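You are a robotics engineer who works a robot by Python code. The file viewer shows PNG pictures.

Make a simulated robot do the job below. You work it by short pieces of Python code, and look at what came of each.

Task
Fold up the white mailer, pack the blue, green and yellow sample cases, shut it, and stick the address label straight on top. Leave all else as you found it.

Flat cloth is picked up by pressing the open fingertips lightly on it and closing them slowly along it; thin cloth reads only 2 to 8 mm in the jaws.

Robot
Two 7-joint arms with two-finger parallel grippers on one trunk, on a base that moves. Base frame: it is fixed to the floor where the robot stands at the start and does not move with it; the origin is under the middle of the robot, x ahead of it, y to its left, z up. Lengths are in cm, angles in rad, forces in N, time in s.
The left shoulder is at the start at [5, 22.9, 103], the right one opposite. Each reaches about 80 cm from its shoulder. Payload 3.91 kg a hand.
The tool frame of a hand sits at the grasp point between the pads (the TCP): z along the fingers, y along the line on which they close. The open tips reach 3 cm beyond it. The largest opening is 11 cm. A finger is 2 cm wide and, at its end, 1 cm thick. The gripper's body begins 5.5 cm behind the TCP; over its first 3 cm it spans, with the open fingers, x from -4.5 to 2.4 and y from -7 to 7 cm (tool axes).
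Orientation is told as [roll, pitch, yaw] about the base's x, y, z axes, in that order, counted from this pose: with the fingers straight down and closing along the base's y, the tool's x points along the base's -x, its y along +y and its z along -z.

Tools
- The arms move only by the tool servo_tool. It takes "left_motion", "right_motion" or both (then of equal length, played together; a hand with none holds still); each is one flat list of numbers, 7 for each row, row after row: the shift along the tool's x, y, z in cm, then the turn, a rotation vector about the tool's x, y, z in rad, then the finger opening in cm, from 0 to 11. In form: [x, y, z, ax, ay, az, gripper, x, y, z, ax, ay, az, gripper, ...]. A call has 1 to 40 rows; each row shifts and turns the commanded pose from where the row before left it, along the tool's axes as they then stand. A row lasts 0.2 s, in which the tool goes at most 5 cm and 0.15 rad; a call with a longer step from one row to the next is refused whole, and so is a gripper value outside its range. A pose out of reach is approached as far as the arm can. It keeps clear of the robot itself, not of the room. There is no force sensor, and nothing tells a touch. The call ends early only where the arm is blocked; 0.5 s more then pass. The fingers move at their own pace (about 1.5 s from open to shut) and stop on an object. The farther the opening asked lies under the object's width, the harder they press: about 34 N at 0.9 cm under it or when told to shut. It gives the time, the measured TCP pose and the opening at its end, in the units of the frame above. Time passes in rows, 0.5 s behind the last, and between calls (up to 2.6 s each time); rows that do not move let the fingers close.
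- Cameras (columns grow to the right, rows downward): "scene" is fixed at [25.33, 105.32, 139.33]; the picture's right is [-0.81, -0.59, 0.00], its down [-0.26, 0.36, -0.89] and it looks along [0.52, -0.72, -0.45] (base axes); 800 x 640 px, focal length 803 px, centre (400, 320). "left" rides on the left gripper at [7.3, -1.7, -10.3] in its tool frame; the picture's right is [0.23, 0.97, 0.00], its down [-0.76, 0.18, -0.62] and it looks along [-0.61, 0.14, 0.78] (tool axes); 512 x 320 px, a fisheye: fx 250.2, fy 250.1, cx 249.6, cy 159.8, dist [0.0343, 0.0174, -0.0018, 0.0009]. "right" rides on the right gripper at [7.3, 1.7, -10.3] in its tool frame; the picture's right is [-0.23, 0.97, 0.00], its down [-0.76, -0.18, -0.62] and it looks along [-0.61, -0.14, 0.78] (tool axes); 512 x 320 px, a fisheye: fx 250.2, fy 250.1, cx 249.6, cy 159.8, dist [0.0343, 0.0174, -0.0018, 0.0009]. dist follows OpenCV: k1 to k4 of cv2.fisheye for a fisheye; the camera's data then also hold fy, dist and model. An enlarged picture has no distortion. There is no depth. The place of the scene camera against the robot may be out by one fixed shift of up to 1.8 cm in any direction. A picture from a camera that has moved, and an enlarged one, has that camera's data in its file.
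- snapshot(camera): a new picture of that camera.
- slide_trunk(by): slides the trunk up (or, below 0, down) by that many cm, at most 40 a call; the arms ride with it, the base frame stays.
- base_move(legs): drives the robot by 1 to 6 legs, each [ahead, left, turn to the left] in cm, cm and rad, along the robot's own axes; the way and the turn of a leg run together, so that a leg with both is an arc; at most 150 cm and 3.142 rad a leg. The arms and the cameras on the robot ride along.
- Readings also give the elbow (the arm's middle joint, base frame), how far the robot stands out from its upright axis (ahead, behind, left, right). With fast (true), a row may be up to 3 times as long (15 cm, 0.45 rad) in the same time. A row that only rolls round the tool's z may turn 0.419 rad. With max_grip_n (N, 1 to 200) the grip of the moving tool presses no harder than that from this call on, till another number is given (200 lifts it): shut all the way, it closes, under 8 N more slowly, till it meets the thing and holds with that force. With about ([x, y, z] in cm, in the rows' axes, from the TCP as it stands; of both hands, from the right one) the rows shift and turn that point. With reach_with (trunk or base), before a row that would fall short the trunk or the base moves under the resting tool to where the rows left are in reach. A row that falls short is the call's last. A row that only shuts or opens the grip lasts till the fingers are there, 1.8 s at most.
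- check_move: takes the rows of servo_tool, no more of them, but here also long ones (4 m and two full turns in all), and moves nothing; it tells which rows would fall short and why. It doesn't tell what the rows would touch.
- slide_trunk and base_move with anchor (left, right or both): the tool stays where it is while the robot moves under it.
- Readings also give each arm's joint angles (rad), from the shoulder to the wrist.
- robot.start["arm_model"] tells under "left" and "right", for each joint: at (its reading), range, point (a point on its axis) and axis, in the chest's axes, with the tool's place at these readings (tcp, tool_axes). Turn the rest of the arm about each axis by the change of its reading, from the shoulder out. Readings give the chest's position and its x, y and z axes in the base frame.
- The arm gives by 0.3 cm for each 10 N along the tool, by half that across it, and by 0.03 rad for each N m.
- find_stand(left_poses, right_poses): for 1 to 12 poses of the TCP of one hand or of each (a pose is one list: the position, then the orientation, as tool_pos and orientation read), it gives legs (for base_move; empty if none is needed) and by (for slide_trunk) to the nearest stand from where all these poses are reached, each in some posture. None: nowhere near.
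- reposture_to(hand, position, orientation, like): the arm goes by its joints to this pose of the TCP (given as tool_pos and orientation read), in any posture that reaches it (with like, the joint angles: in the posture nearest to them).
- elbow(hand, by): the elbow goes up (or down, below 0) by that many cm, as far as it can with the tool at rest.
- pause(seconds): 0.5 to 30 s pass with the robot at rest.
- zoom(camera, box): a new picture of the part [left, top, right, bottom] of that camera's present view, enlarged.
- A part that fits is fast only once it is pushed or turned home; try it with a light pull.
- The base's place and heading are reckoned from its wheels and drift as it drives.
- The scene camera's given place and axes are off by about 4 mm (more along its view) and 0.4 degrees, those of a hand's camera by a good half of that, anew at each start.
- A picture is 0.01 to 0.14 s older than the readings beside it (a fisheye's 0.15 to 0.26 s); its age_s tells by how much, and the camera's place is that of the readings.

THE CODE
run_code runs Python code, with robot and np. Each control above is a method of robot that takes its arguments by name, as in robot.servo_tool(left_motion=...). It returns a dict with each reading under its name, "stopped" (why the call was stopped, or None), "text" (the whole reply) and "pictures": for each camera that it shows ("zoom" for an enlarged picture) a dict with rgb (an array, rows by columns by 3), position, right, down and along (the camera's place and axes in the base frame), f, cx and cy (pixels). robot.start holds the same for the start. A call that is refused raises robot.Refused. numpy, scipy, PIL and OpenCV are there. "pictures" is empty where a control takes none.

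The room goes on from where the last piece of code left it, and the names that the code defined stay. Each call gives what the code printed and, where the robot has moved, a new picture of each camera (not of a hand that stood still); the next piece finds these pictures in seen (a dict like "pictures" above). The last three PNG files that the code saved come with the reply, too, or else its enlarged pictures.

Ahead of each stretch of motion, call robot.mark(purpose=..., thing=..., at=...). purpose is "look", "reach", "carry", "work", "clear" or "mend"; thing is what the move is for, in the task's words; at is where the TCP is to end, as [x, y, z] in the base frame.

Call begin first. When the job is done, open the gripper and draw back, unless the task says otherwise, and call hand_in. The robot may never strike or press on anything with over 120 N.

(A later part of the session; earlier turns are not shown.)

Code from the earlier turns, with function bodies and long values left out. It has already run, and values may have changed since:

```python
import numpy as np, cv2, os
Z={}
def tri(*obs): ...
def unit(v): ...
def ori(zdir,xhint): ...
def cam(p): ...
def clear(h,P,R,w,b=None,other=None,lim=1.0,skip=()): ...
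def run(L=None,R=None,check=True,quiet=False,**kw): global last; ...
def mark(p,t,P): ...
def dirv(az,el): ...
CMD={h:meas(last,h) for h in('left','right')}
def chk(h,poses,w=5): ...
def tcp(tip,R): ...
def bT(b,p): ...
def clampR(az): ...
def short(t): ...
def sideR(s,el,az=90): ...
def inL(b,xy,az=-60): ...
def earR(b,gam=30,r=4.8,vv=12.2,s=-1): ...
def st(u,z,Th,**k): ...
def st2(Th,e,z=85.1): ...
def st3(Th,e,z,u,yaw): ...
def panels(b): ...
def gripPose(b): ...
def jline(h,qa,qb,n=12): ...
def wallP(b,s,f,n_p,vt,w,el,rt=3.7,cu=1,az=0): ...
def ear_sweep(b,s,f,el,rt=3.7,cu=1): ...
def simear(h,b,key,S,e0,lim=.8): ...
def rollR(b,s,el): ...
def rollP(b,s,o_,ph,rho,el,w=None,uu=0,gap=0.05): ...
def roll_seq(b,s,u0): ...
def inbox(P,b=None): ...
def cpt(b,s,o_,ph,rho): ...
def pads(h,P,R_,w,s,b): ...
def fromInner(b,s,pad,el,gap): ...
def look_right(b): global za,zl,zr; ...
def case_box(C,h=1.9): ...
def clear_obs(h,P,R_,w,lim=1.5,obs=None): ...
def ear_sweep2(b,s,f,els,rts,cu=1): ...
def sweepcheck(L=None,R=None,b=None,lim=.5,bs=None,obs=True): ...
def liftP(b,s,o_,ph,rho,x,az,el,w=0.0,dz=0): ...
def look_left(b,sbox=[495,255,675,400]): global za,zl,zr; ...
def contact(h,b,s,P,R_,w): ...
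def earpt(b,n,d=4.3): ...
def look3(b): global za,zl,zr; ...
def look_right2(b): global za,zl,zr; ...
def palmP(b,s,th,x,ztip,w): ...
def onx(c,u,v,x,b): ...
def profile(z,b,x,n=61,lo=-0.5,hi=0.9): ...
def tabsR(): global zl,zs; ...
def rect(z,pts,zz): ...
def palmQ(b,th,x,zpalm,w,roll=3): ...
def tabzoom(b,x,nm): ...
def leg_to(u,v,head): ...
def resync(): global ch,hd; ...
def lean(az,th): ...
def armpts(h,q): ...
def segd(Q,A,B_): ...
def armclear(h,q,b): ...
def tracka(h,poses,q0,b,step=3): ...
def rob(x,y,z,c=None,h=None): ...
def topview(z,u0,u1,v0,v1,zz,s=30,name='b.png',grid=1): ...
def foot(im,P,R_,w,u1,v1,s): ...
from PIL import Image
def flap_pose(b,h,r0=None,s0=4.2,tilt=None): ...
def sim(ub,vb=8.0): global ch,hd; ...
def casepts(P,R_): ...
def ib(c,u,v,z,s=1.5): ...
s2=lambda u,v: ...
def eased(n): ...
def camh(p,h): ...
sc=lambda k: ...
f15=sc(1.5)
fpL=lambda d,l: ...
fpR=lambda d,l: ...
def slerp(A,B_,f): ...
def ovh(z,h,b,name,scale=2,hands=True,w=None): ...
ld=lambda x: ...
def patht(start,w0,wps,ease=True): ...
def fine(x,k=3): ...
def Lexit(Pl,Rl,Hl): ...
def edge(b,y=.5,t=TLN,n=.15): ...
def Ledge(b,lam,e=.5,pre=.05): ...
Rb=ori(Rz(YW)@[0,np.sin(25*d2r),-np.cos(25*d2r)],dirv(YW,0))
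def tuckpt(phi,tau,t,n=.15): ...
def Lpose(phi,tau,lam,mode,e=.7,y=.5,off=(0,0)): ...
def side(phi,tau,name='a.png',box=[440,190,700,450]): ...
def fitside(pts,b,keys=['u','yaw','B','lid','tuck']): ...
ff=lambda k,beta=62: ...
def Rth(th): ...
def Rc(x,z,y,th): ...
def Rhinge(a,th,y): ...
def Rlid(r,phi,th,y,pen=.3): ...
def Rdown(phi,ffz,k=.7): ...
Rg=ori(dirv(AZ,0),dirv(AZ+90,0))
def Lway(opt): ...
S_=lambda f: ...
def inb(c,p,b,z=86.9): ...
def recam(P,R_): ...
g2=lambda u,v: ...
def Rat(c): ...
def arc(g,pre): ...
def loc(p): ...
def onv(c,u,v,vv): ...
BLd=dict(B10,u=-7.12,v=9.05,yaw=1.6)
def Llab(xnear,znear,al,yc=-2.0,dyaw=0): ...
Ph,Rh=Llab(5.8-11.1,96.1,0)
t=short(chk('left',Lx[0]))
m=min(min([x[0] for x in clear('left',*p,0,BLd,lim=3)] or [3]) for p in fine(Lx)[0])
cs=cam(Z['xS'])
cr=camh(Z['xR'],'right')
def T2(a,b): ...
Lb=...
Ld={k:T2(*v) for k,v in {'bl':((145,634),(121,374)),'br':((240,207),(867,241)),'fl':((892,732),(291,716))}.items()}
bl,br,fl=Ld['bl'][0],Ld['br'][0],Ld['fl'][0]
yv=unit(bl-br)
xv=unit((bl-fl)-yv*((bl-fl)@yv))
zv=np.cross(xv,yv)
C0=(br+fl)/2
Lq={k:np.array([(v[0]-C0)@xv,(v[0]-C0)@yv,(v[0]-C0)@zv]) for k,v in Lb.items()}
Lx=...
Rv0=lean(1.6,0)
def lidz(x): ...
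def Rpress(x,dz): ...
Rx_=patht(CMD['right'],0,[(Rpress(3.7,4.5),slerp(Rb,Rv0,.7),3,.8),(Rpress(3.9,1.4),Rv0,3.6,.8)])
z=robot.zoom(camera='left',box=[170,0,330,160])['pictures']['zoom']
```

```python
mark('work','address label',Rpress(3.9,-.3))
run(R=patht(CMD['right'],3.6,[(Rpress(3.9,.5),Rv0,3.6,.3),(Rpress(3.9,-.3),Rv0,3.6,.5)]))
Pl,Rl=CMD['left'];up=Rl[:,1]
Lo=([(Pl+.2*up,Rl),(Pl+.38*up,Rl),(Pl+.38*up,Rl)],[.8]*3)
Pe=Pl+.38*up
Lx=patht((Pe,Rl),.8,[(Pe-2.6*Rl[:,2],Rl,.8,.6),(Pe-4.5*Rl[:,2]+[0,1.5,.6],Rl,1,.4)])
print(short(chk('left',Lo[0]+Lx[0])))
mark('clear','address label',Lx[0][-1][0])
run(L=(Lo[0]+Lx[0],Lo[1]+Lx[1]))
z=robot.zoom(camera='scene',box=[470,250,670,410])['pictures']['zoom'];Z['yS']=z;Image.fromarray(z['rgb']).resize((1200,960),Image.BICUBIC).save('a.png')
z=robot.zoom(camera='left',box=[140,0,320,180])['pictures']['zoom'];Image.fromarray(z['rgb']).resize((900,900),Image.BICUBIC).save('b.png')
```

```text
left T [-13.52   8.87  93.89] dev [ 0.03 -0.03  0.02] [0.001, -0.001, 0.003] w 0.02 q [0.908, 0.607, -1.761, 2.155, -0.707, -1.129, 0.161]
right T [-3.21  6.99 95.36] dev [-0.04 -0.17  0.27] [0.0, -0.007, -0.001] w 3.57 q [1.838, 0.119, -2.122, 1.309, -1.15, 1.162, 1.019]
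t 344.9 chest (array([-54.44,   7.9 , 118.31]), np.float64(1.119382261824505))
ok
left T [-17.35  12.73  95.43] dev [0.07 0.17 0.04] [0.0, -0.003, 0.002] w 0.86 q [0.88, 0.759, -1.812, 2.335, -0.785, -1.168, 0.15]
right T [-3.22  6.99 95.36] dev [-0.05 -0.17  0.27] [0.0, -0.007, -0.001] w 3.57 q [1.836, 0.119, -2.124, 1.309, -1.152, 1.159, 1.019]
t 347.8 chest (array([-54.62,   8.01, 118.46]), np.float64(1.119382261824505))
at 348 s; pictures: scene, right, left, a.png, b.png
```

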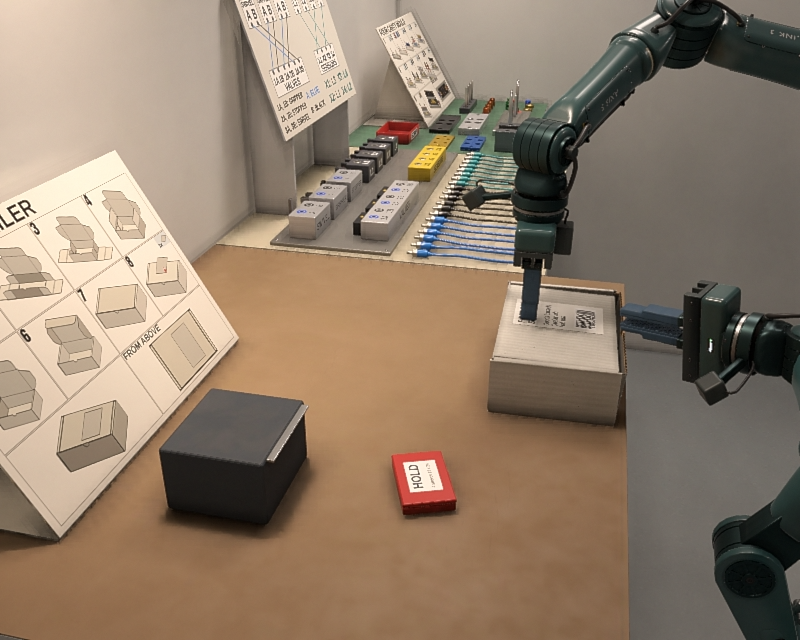

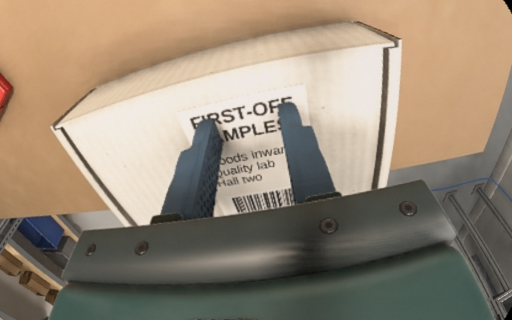

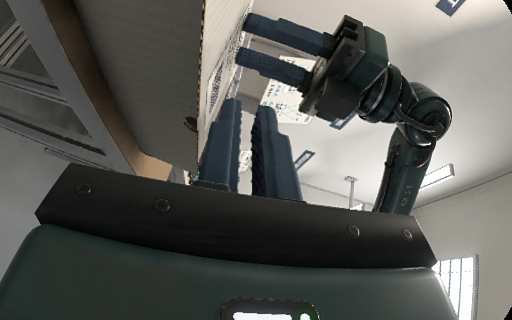

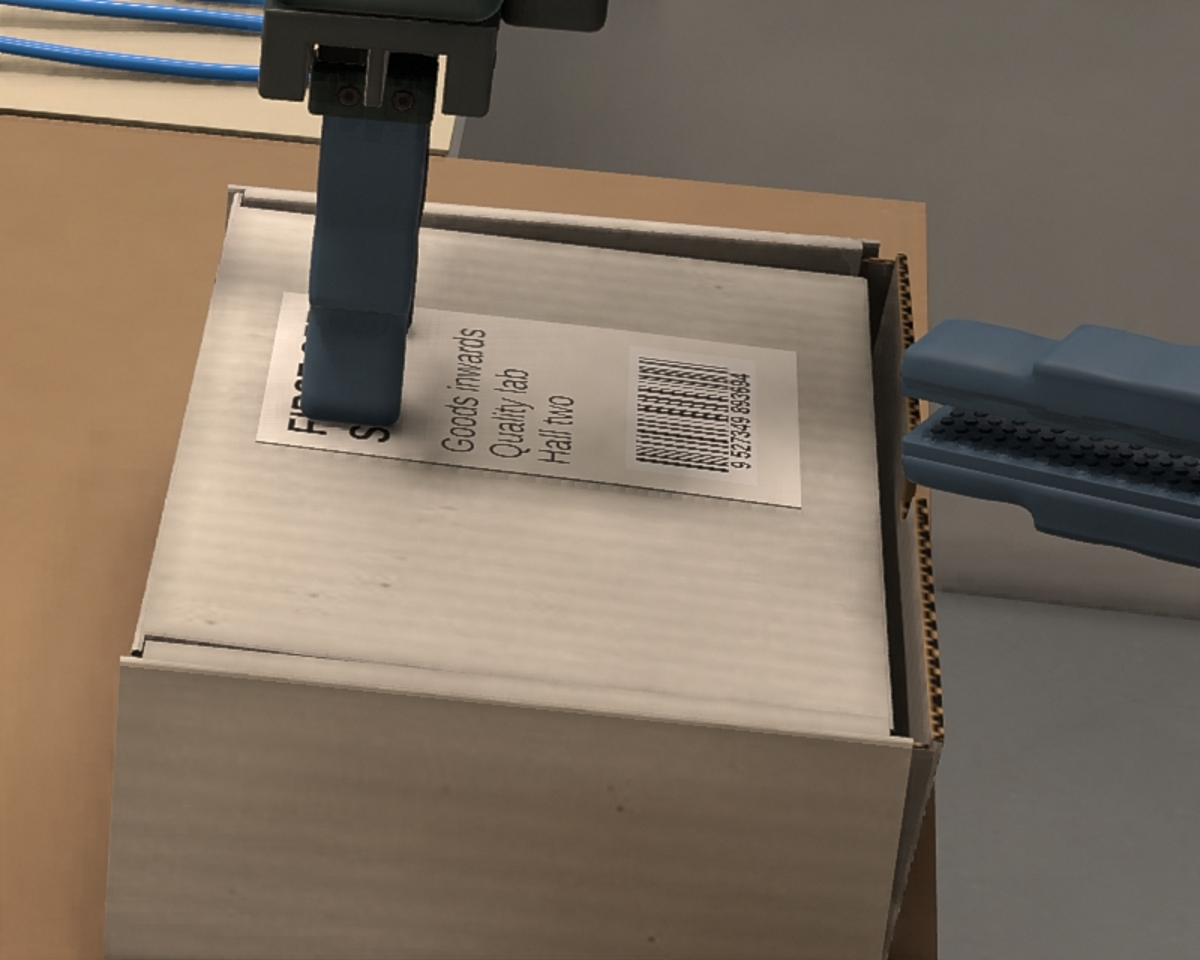

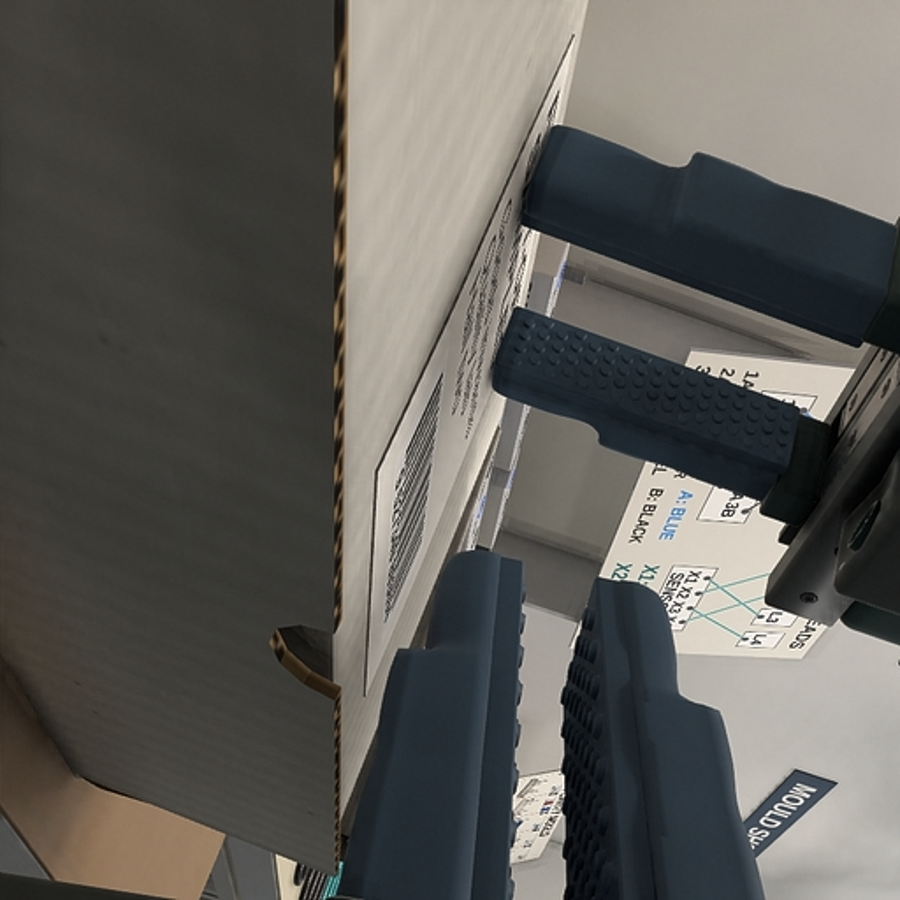

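```python
w=3.6
Rw=[(Rpress(3.9,-.48),Rv0,w,.25),(Rpress(3.9,-.48),Rv0,w,.3),(Rpress(3.6,.8),Rv0,w,.35),(Rpress(.3,.8),Rv0,w,.35),(Rpress(0,-.45),Rv0,w,.5),(Rpress(0,-.45),Rv0,w,.7),(Rpress(-.3,.8),Rv0,w,.35),(Rpress(-3.6,.8),Rv0,w,.35),(Rpress(-3.9,-.45),Rv0,w,.5),(Rpress(-3.9,-.45),Rv0,w,.6)]
Rx_=patht(CMD['right'],w,Rw)
Pl,Rl=CMD['left'];Rle=ori(dirv(-22,14),dirv(68,0))
Lx=patht((Pl,Rl),1,[(Pl+[-.3,6,2],slerp(Rl,Rle,.3),2.5,.5),(np.array([-15,31,100.]),Rle,6,1.0)])
print(short(chk('left',Lx[0])),short(chk('right',Rx_[0])));sweepcheck(L=Lx,b=BLd,lim=1.0)
mark('work','address label',Rpress(-3.9,-.45))
run(L=Lx,R=Rx_)
z=robot.zoom(camera='scene',box=[470,250,670,410])['pictures']['zoom'];Z['yS']=z;Image.fromarray(z['rgb']).resize((1200,960),Image.BICUBIC).save('a.png')
```

```text
left hand would fall short: row 6 (row 6: joint 4 at its end (1 is at the shoulder); short by 1.2 cm and 0.017 rad; another posture of the arm reaches ok
CHECK: left hand would fall short: row 6 (row 6: joint 4 at its end (1 is at the shoulder); short by 2.4 cm and 0.035 rad; another posture of the arm reaches the last pose; with reach_with the robot looks for a place from which the rows are in reach)
Traceback (most recent call last):
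  File "code234", line 8, in <module>
    run(L=Lx,R=Rx_)
    ~~~^^^^^^^^^^^^
  File "code17", line 71, in run
    if not t.startswith('every row'): print('CHECK:',t);raise RuntimeError('not in reach')
                                                        ^^^^^^^^^^^^^^^^^^^^^^^^^^^^^^^^^^
RuntimeError: not in reach
at 348 s; pictures: scene
```

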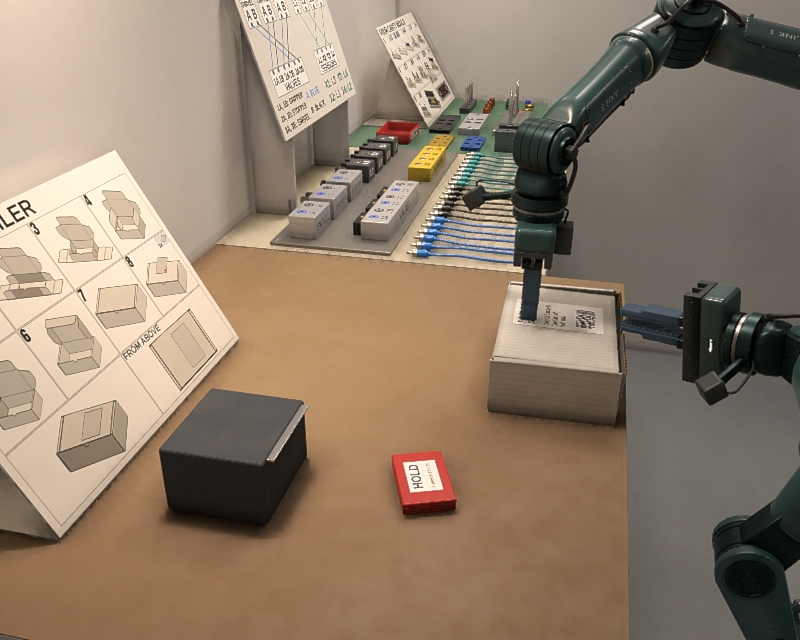

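```python
Lx=patht((Pl,Rl),1,[(np.array([-17.6,23,95.6]),Rl,1.5,.65),(np.array([-17.8,33,96.]),Rl,6,.8)])
t=short(chk('left',Lx[0]));print(t);sweepcheck(L=Lx,b=BLd,lim=1.0)
if t=='ok':
    run(L=Lx,R=Rx_)
    z=robot.zoom(camera='scene',box=[470,250,670,410])['pictures']['zoom'];Z['yS']=z;Image.fromarray(z['rgb']).resize((1200,960),Image.BICUBIC).save('a.png')
```

```text
ok
2 left [-17.5  20.1  95.5] [(0.96, 'tip-', 'iL'), (0.96, 'tip-', 'rL')]
left T [-17.85  32.81  96.1 ] dev [-0.05 -0.19  0.1 ] [0.001, 0.001, 0.002] w 6.01 q [0.88, 1.531, -1.784, 2.337, -1.382, -0.665, 0.902]
right T [-10.99   6.82  95.04] dev [-0.02 -0.12  0.35] [-0.001, -0.006, -0.001] w 3.57 q [1.944, 0.178, -2.166, 1.672, -1.211, 1.042, 1.276]
t 352.5 chest (array([-54.63,   8.  , 118.43]), np.float64(1.119382261824505))
at 353 s; pictures: scene, right, left, a.png
```

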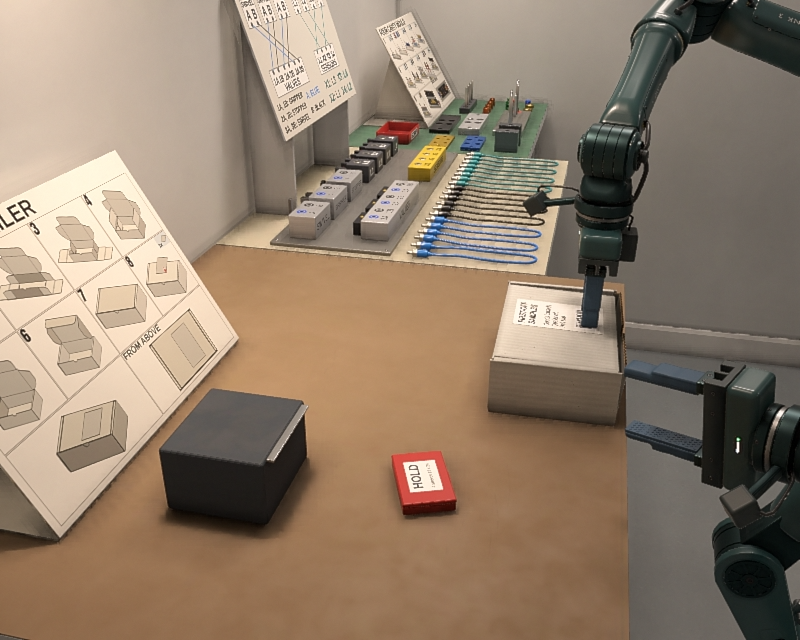

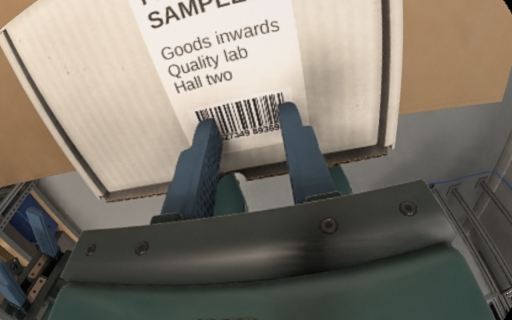

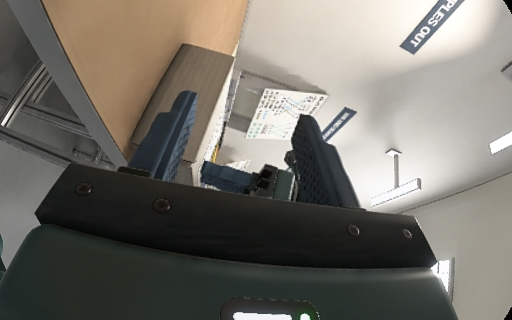

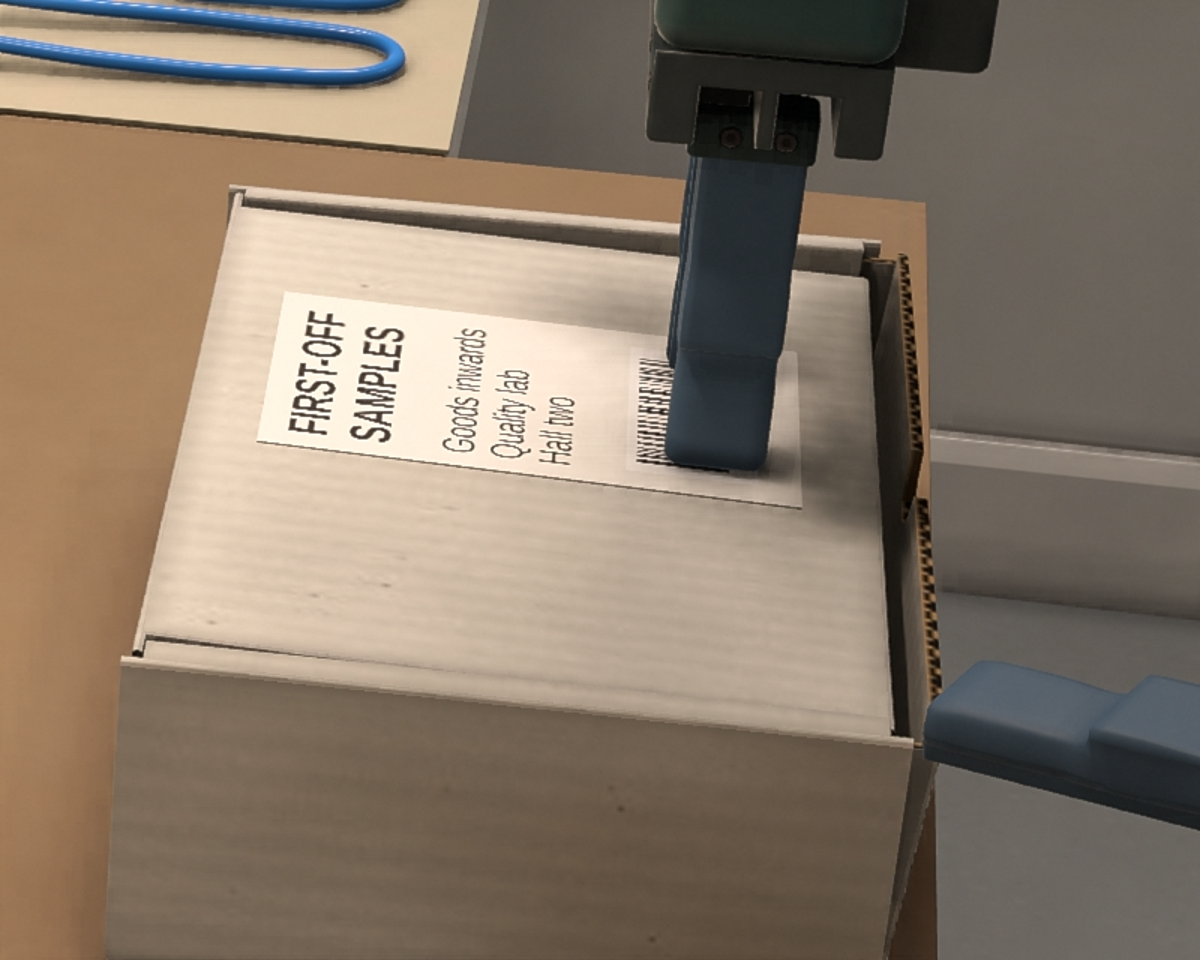

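```python
P=CMD['right'][0];Pend=np.array([-16,-7,109.])
Rx_=patht(CMD['right'],3.6,[(P+[0,0,3],Rv0,3.6,.4),(P+[-1.8,-5,10],Rv0,5.5,.55),(Pend,Rv0,7,.6)])
t=short(chk('right',Rx_[0]));print(t)
if t=='ok':
    mark('clear','address label',Pend)
    run(R=Rx_)
    z=robot.zoom(camera='scene',box=[470,265,660,430])['pictures']['zoom'];Z['end']=z;Image.fromarray(z['rgb']).resize((1200,960),Image.BICUBIC).save('a.png')
    z=robot.zoom(camera='scene',box=[380,130,600,290])['pictures']['zoom'];Image.fromarray(z['rgb']).resize((1000,800),Image.BICUBIC).save('b.png')
```

```text
ok
left T [-17.78  32.83  96.08] dev [ 0.02 -0.17  0.08] [0.002, 0.003, 0.002] w 6.01 q [0.88, 1.531, -1.784, 2.337, -1.384, -0.663, 0.902]
right T [-15.97  -7.05 108.82] dev [ 0.03 -0.05 -0.18] [0.004, -0.006, -0.001] w 7.02 q [2.313, 0.702, -2.117, 2.049, -1.087, 1.318, 1.122]
t 354.7 chest (array([-54.4 ,   8.02, 118.41]), np.float64(1.119382261824505))
at 355 s; pictures: scene, right, a.png, b.png
```

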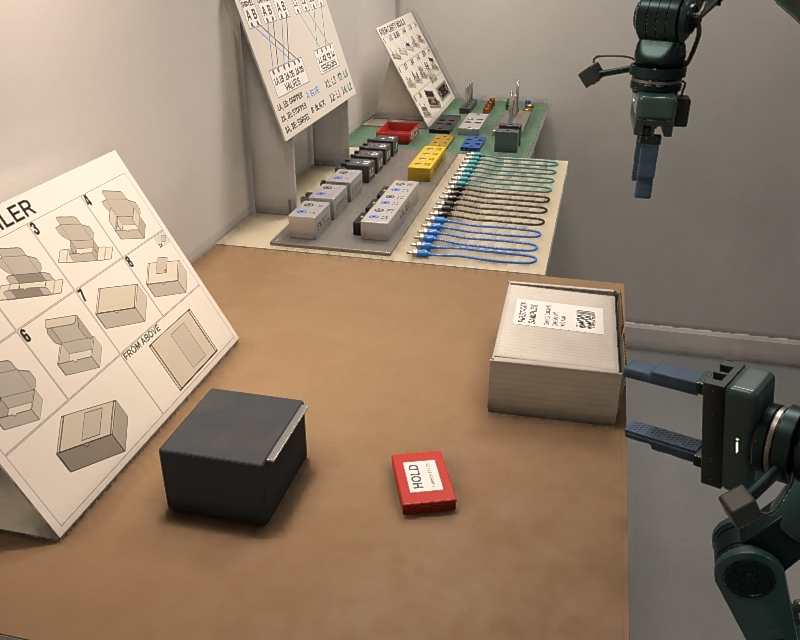

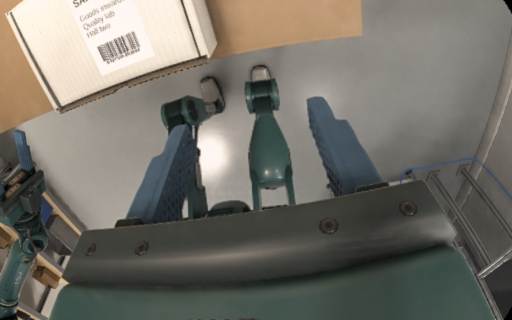

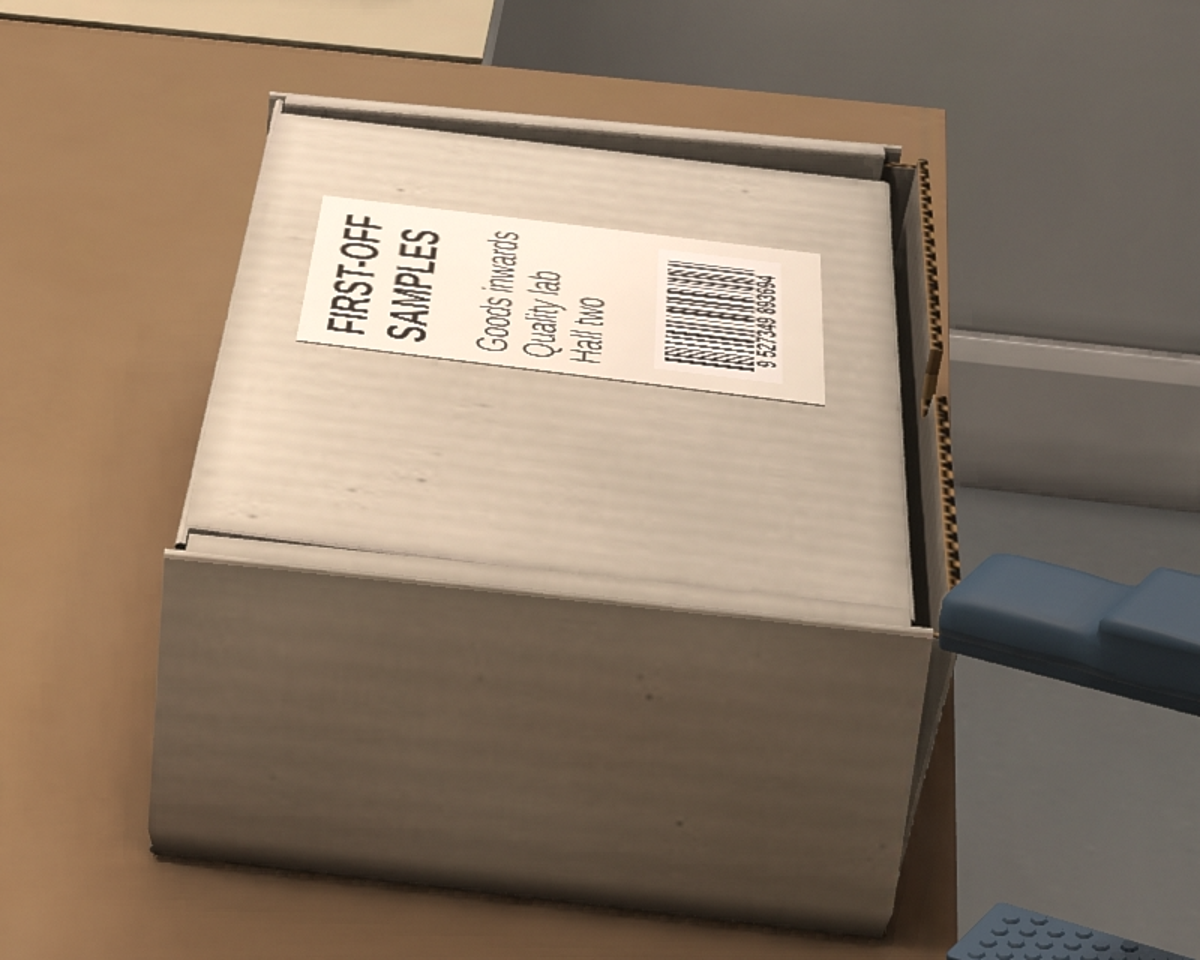

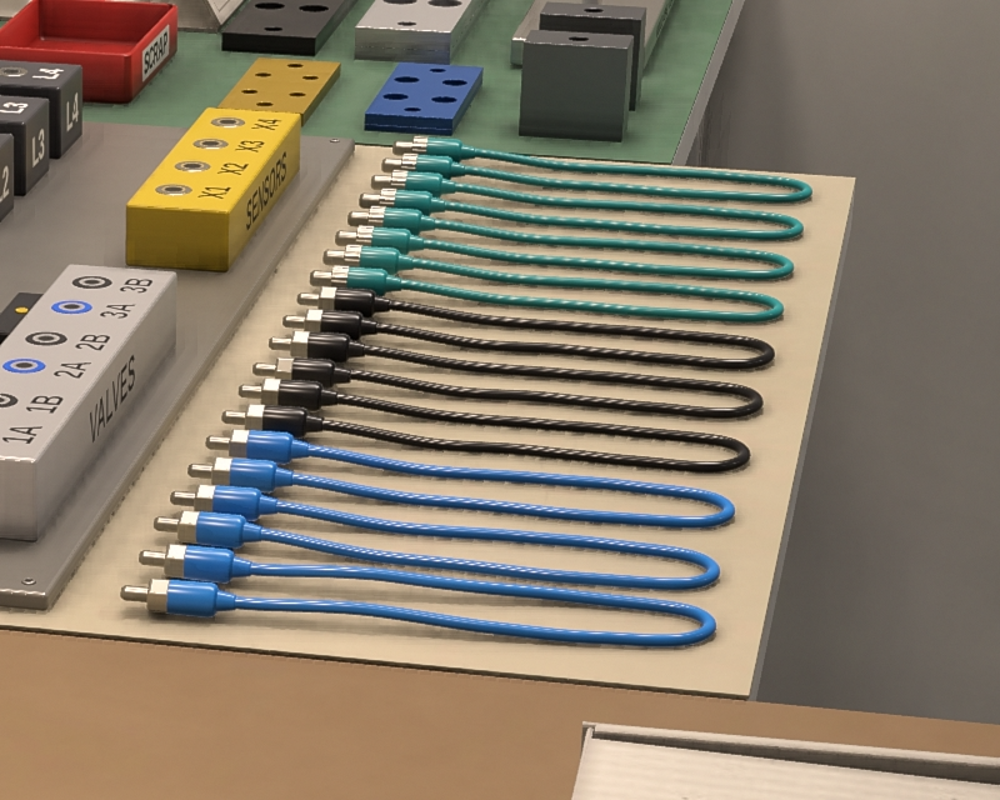

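```python
src=np.float32([(189,528),(282,113),(889,182),(914,620)]);dst=np.float32([(7.27,10.65),(7.27,-10.65),(-7.27,-10.65),(-7.27,10.65)])
Hm=cv2.getPerspectiveTransform(src,dst);q=cv2.perspectiveTransform(np.float32([[(296,340),(323,196),(820,253),(825,404)]]),Hm)[0]
print(q,'centre',q.mean(0),'angle',np.degrees(np.arctan2((q[0]-q[3]+q[1]-q[2])[1],(q[0]-q[3]+q[1]-q[2])[0])))
now=robot.snapshot(camera='scene')['pictures']['scene']['rgb'];st=robot.start['pictures']['scene']['rgb']
Image.fromarray(np.hstack([st,now])).save('a.png')
```

```text
[[ 5.87  1.54]
 [ 5.9  -6.14]
 [-5.6  -6.18]
 [-5.62  1.55]] centre [ 0.14 -2.31] angle 0.07467898
at 355 s; pictures: a.png
```

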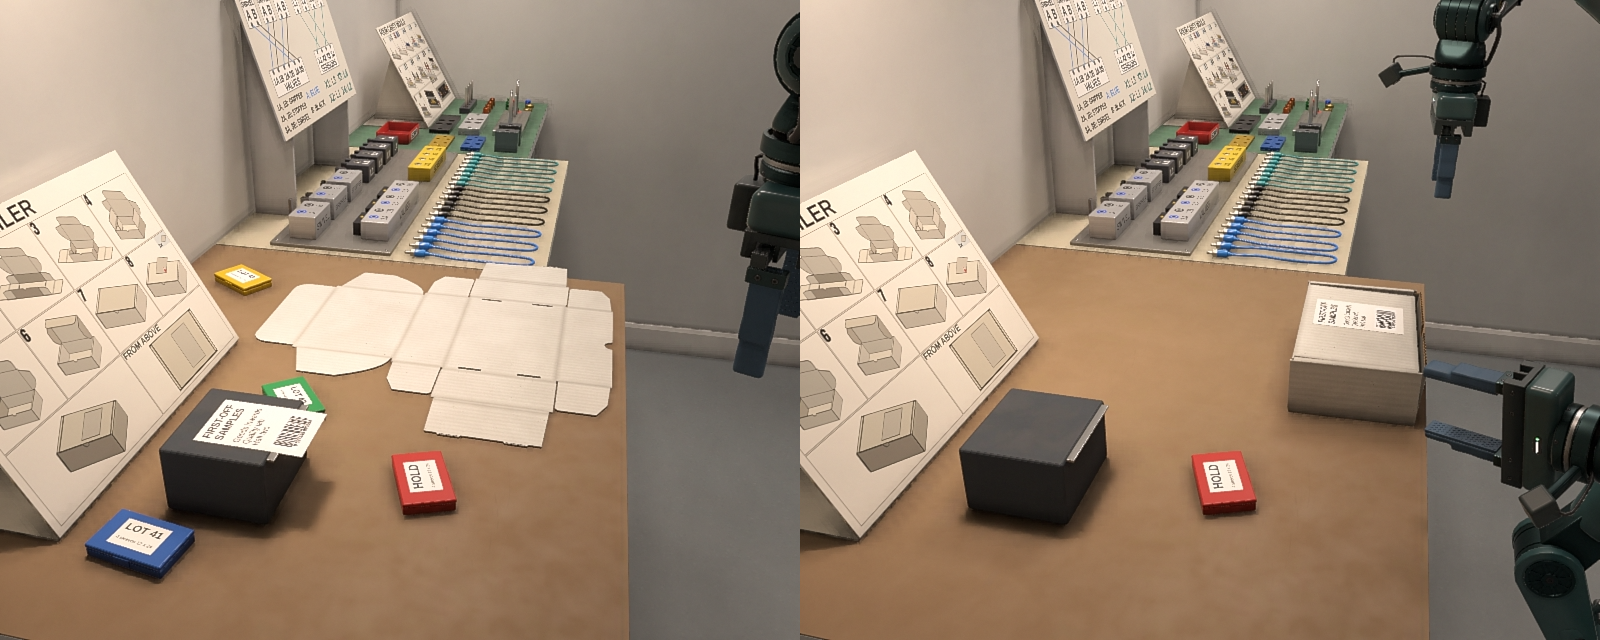

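Request:
hand_in()

```text
Handed in.
```

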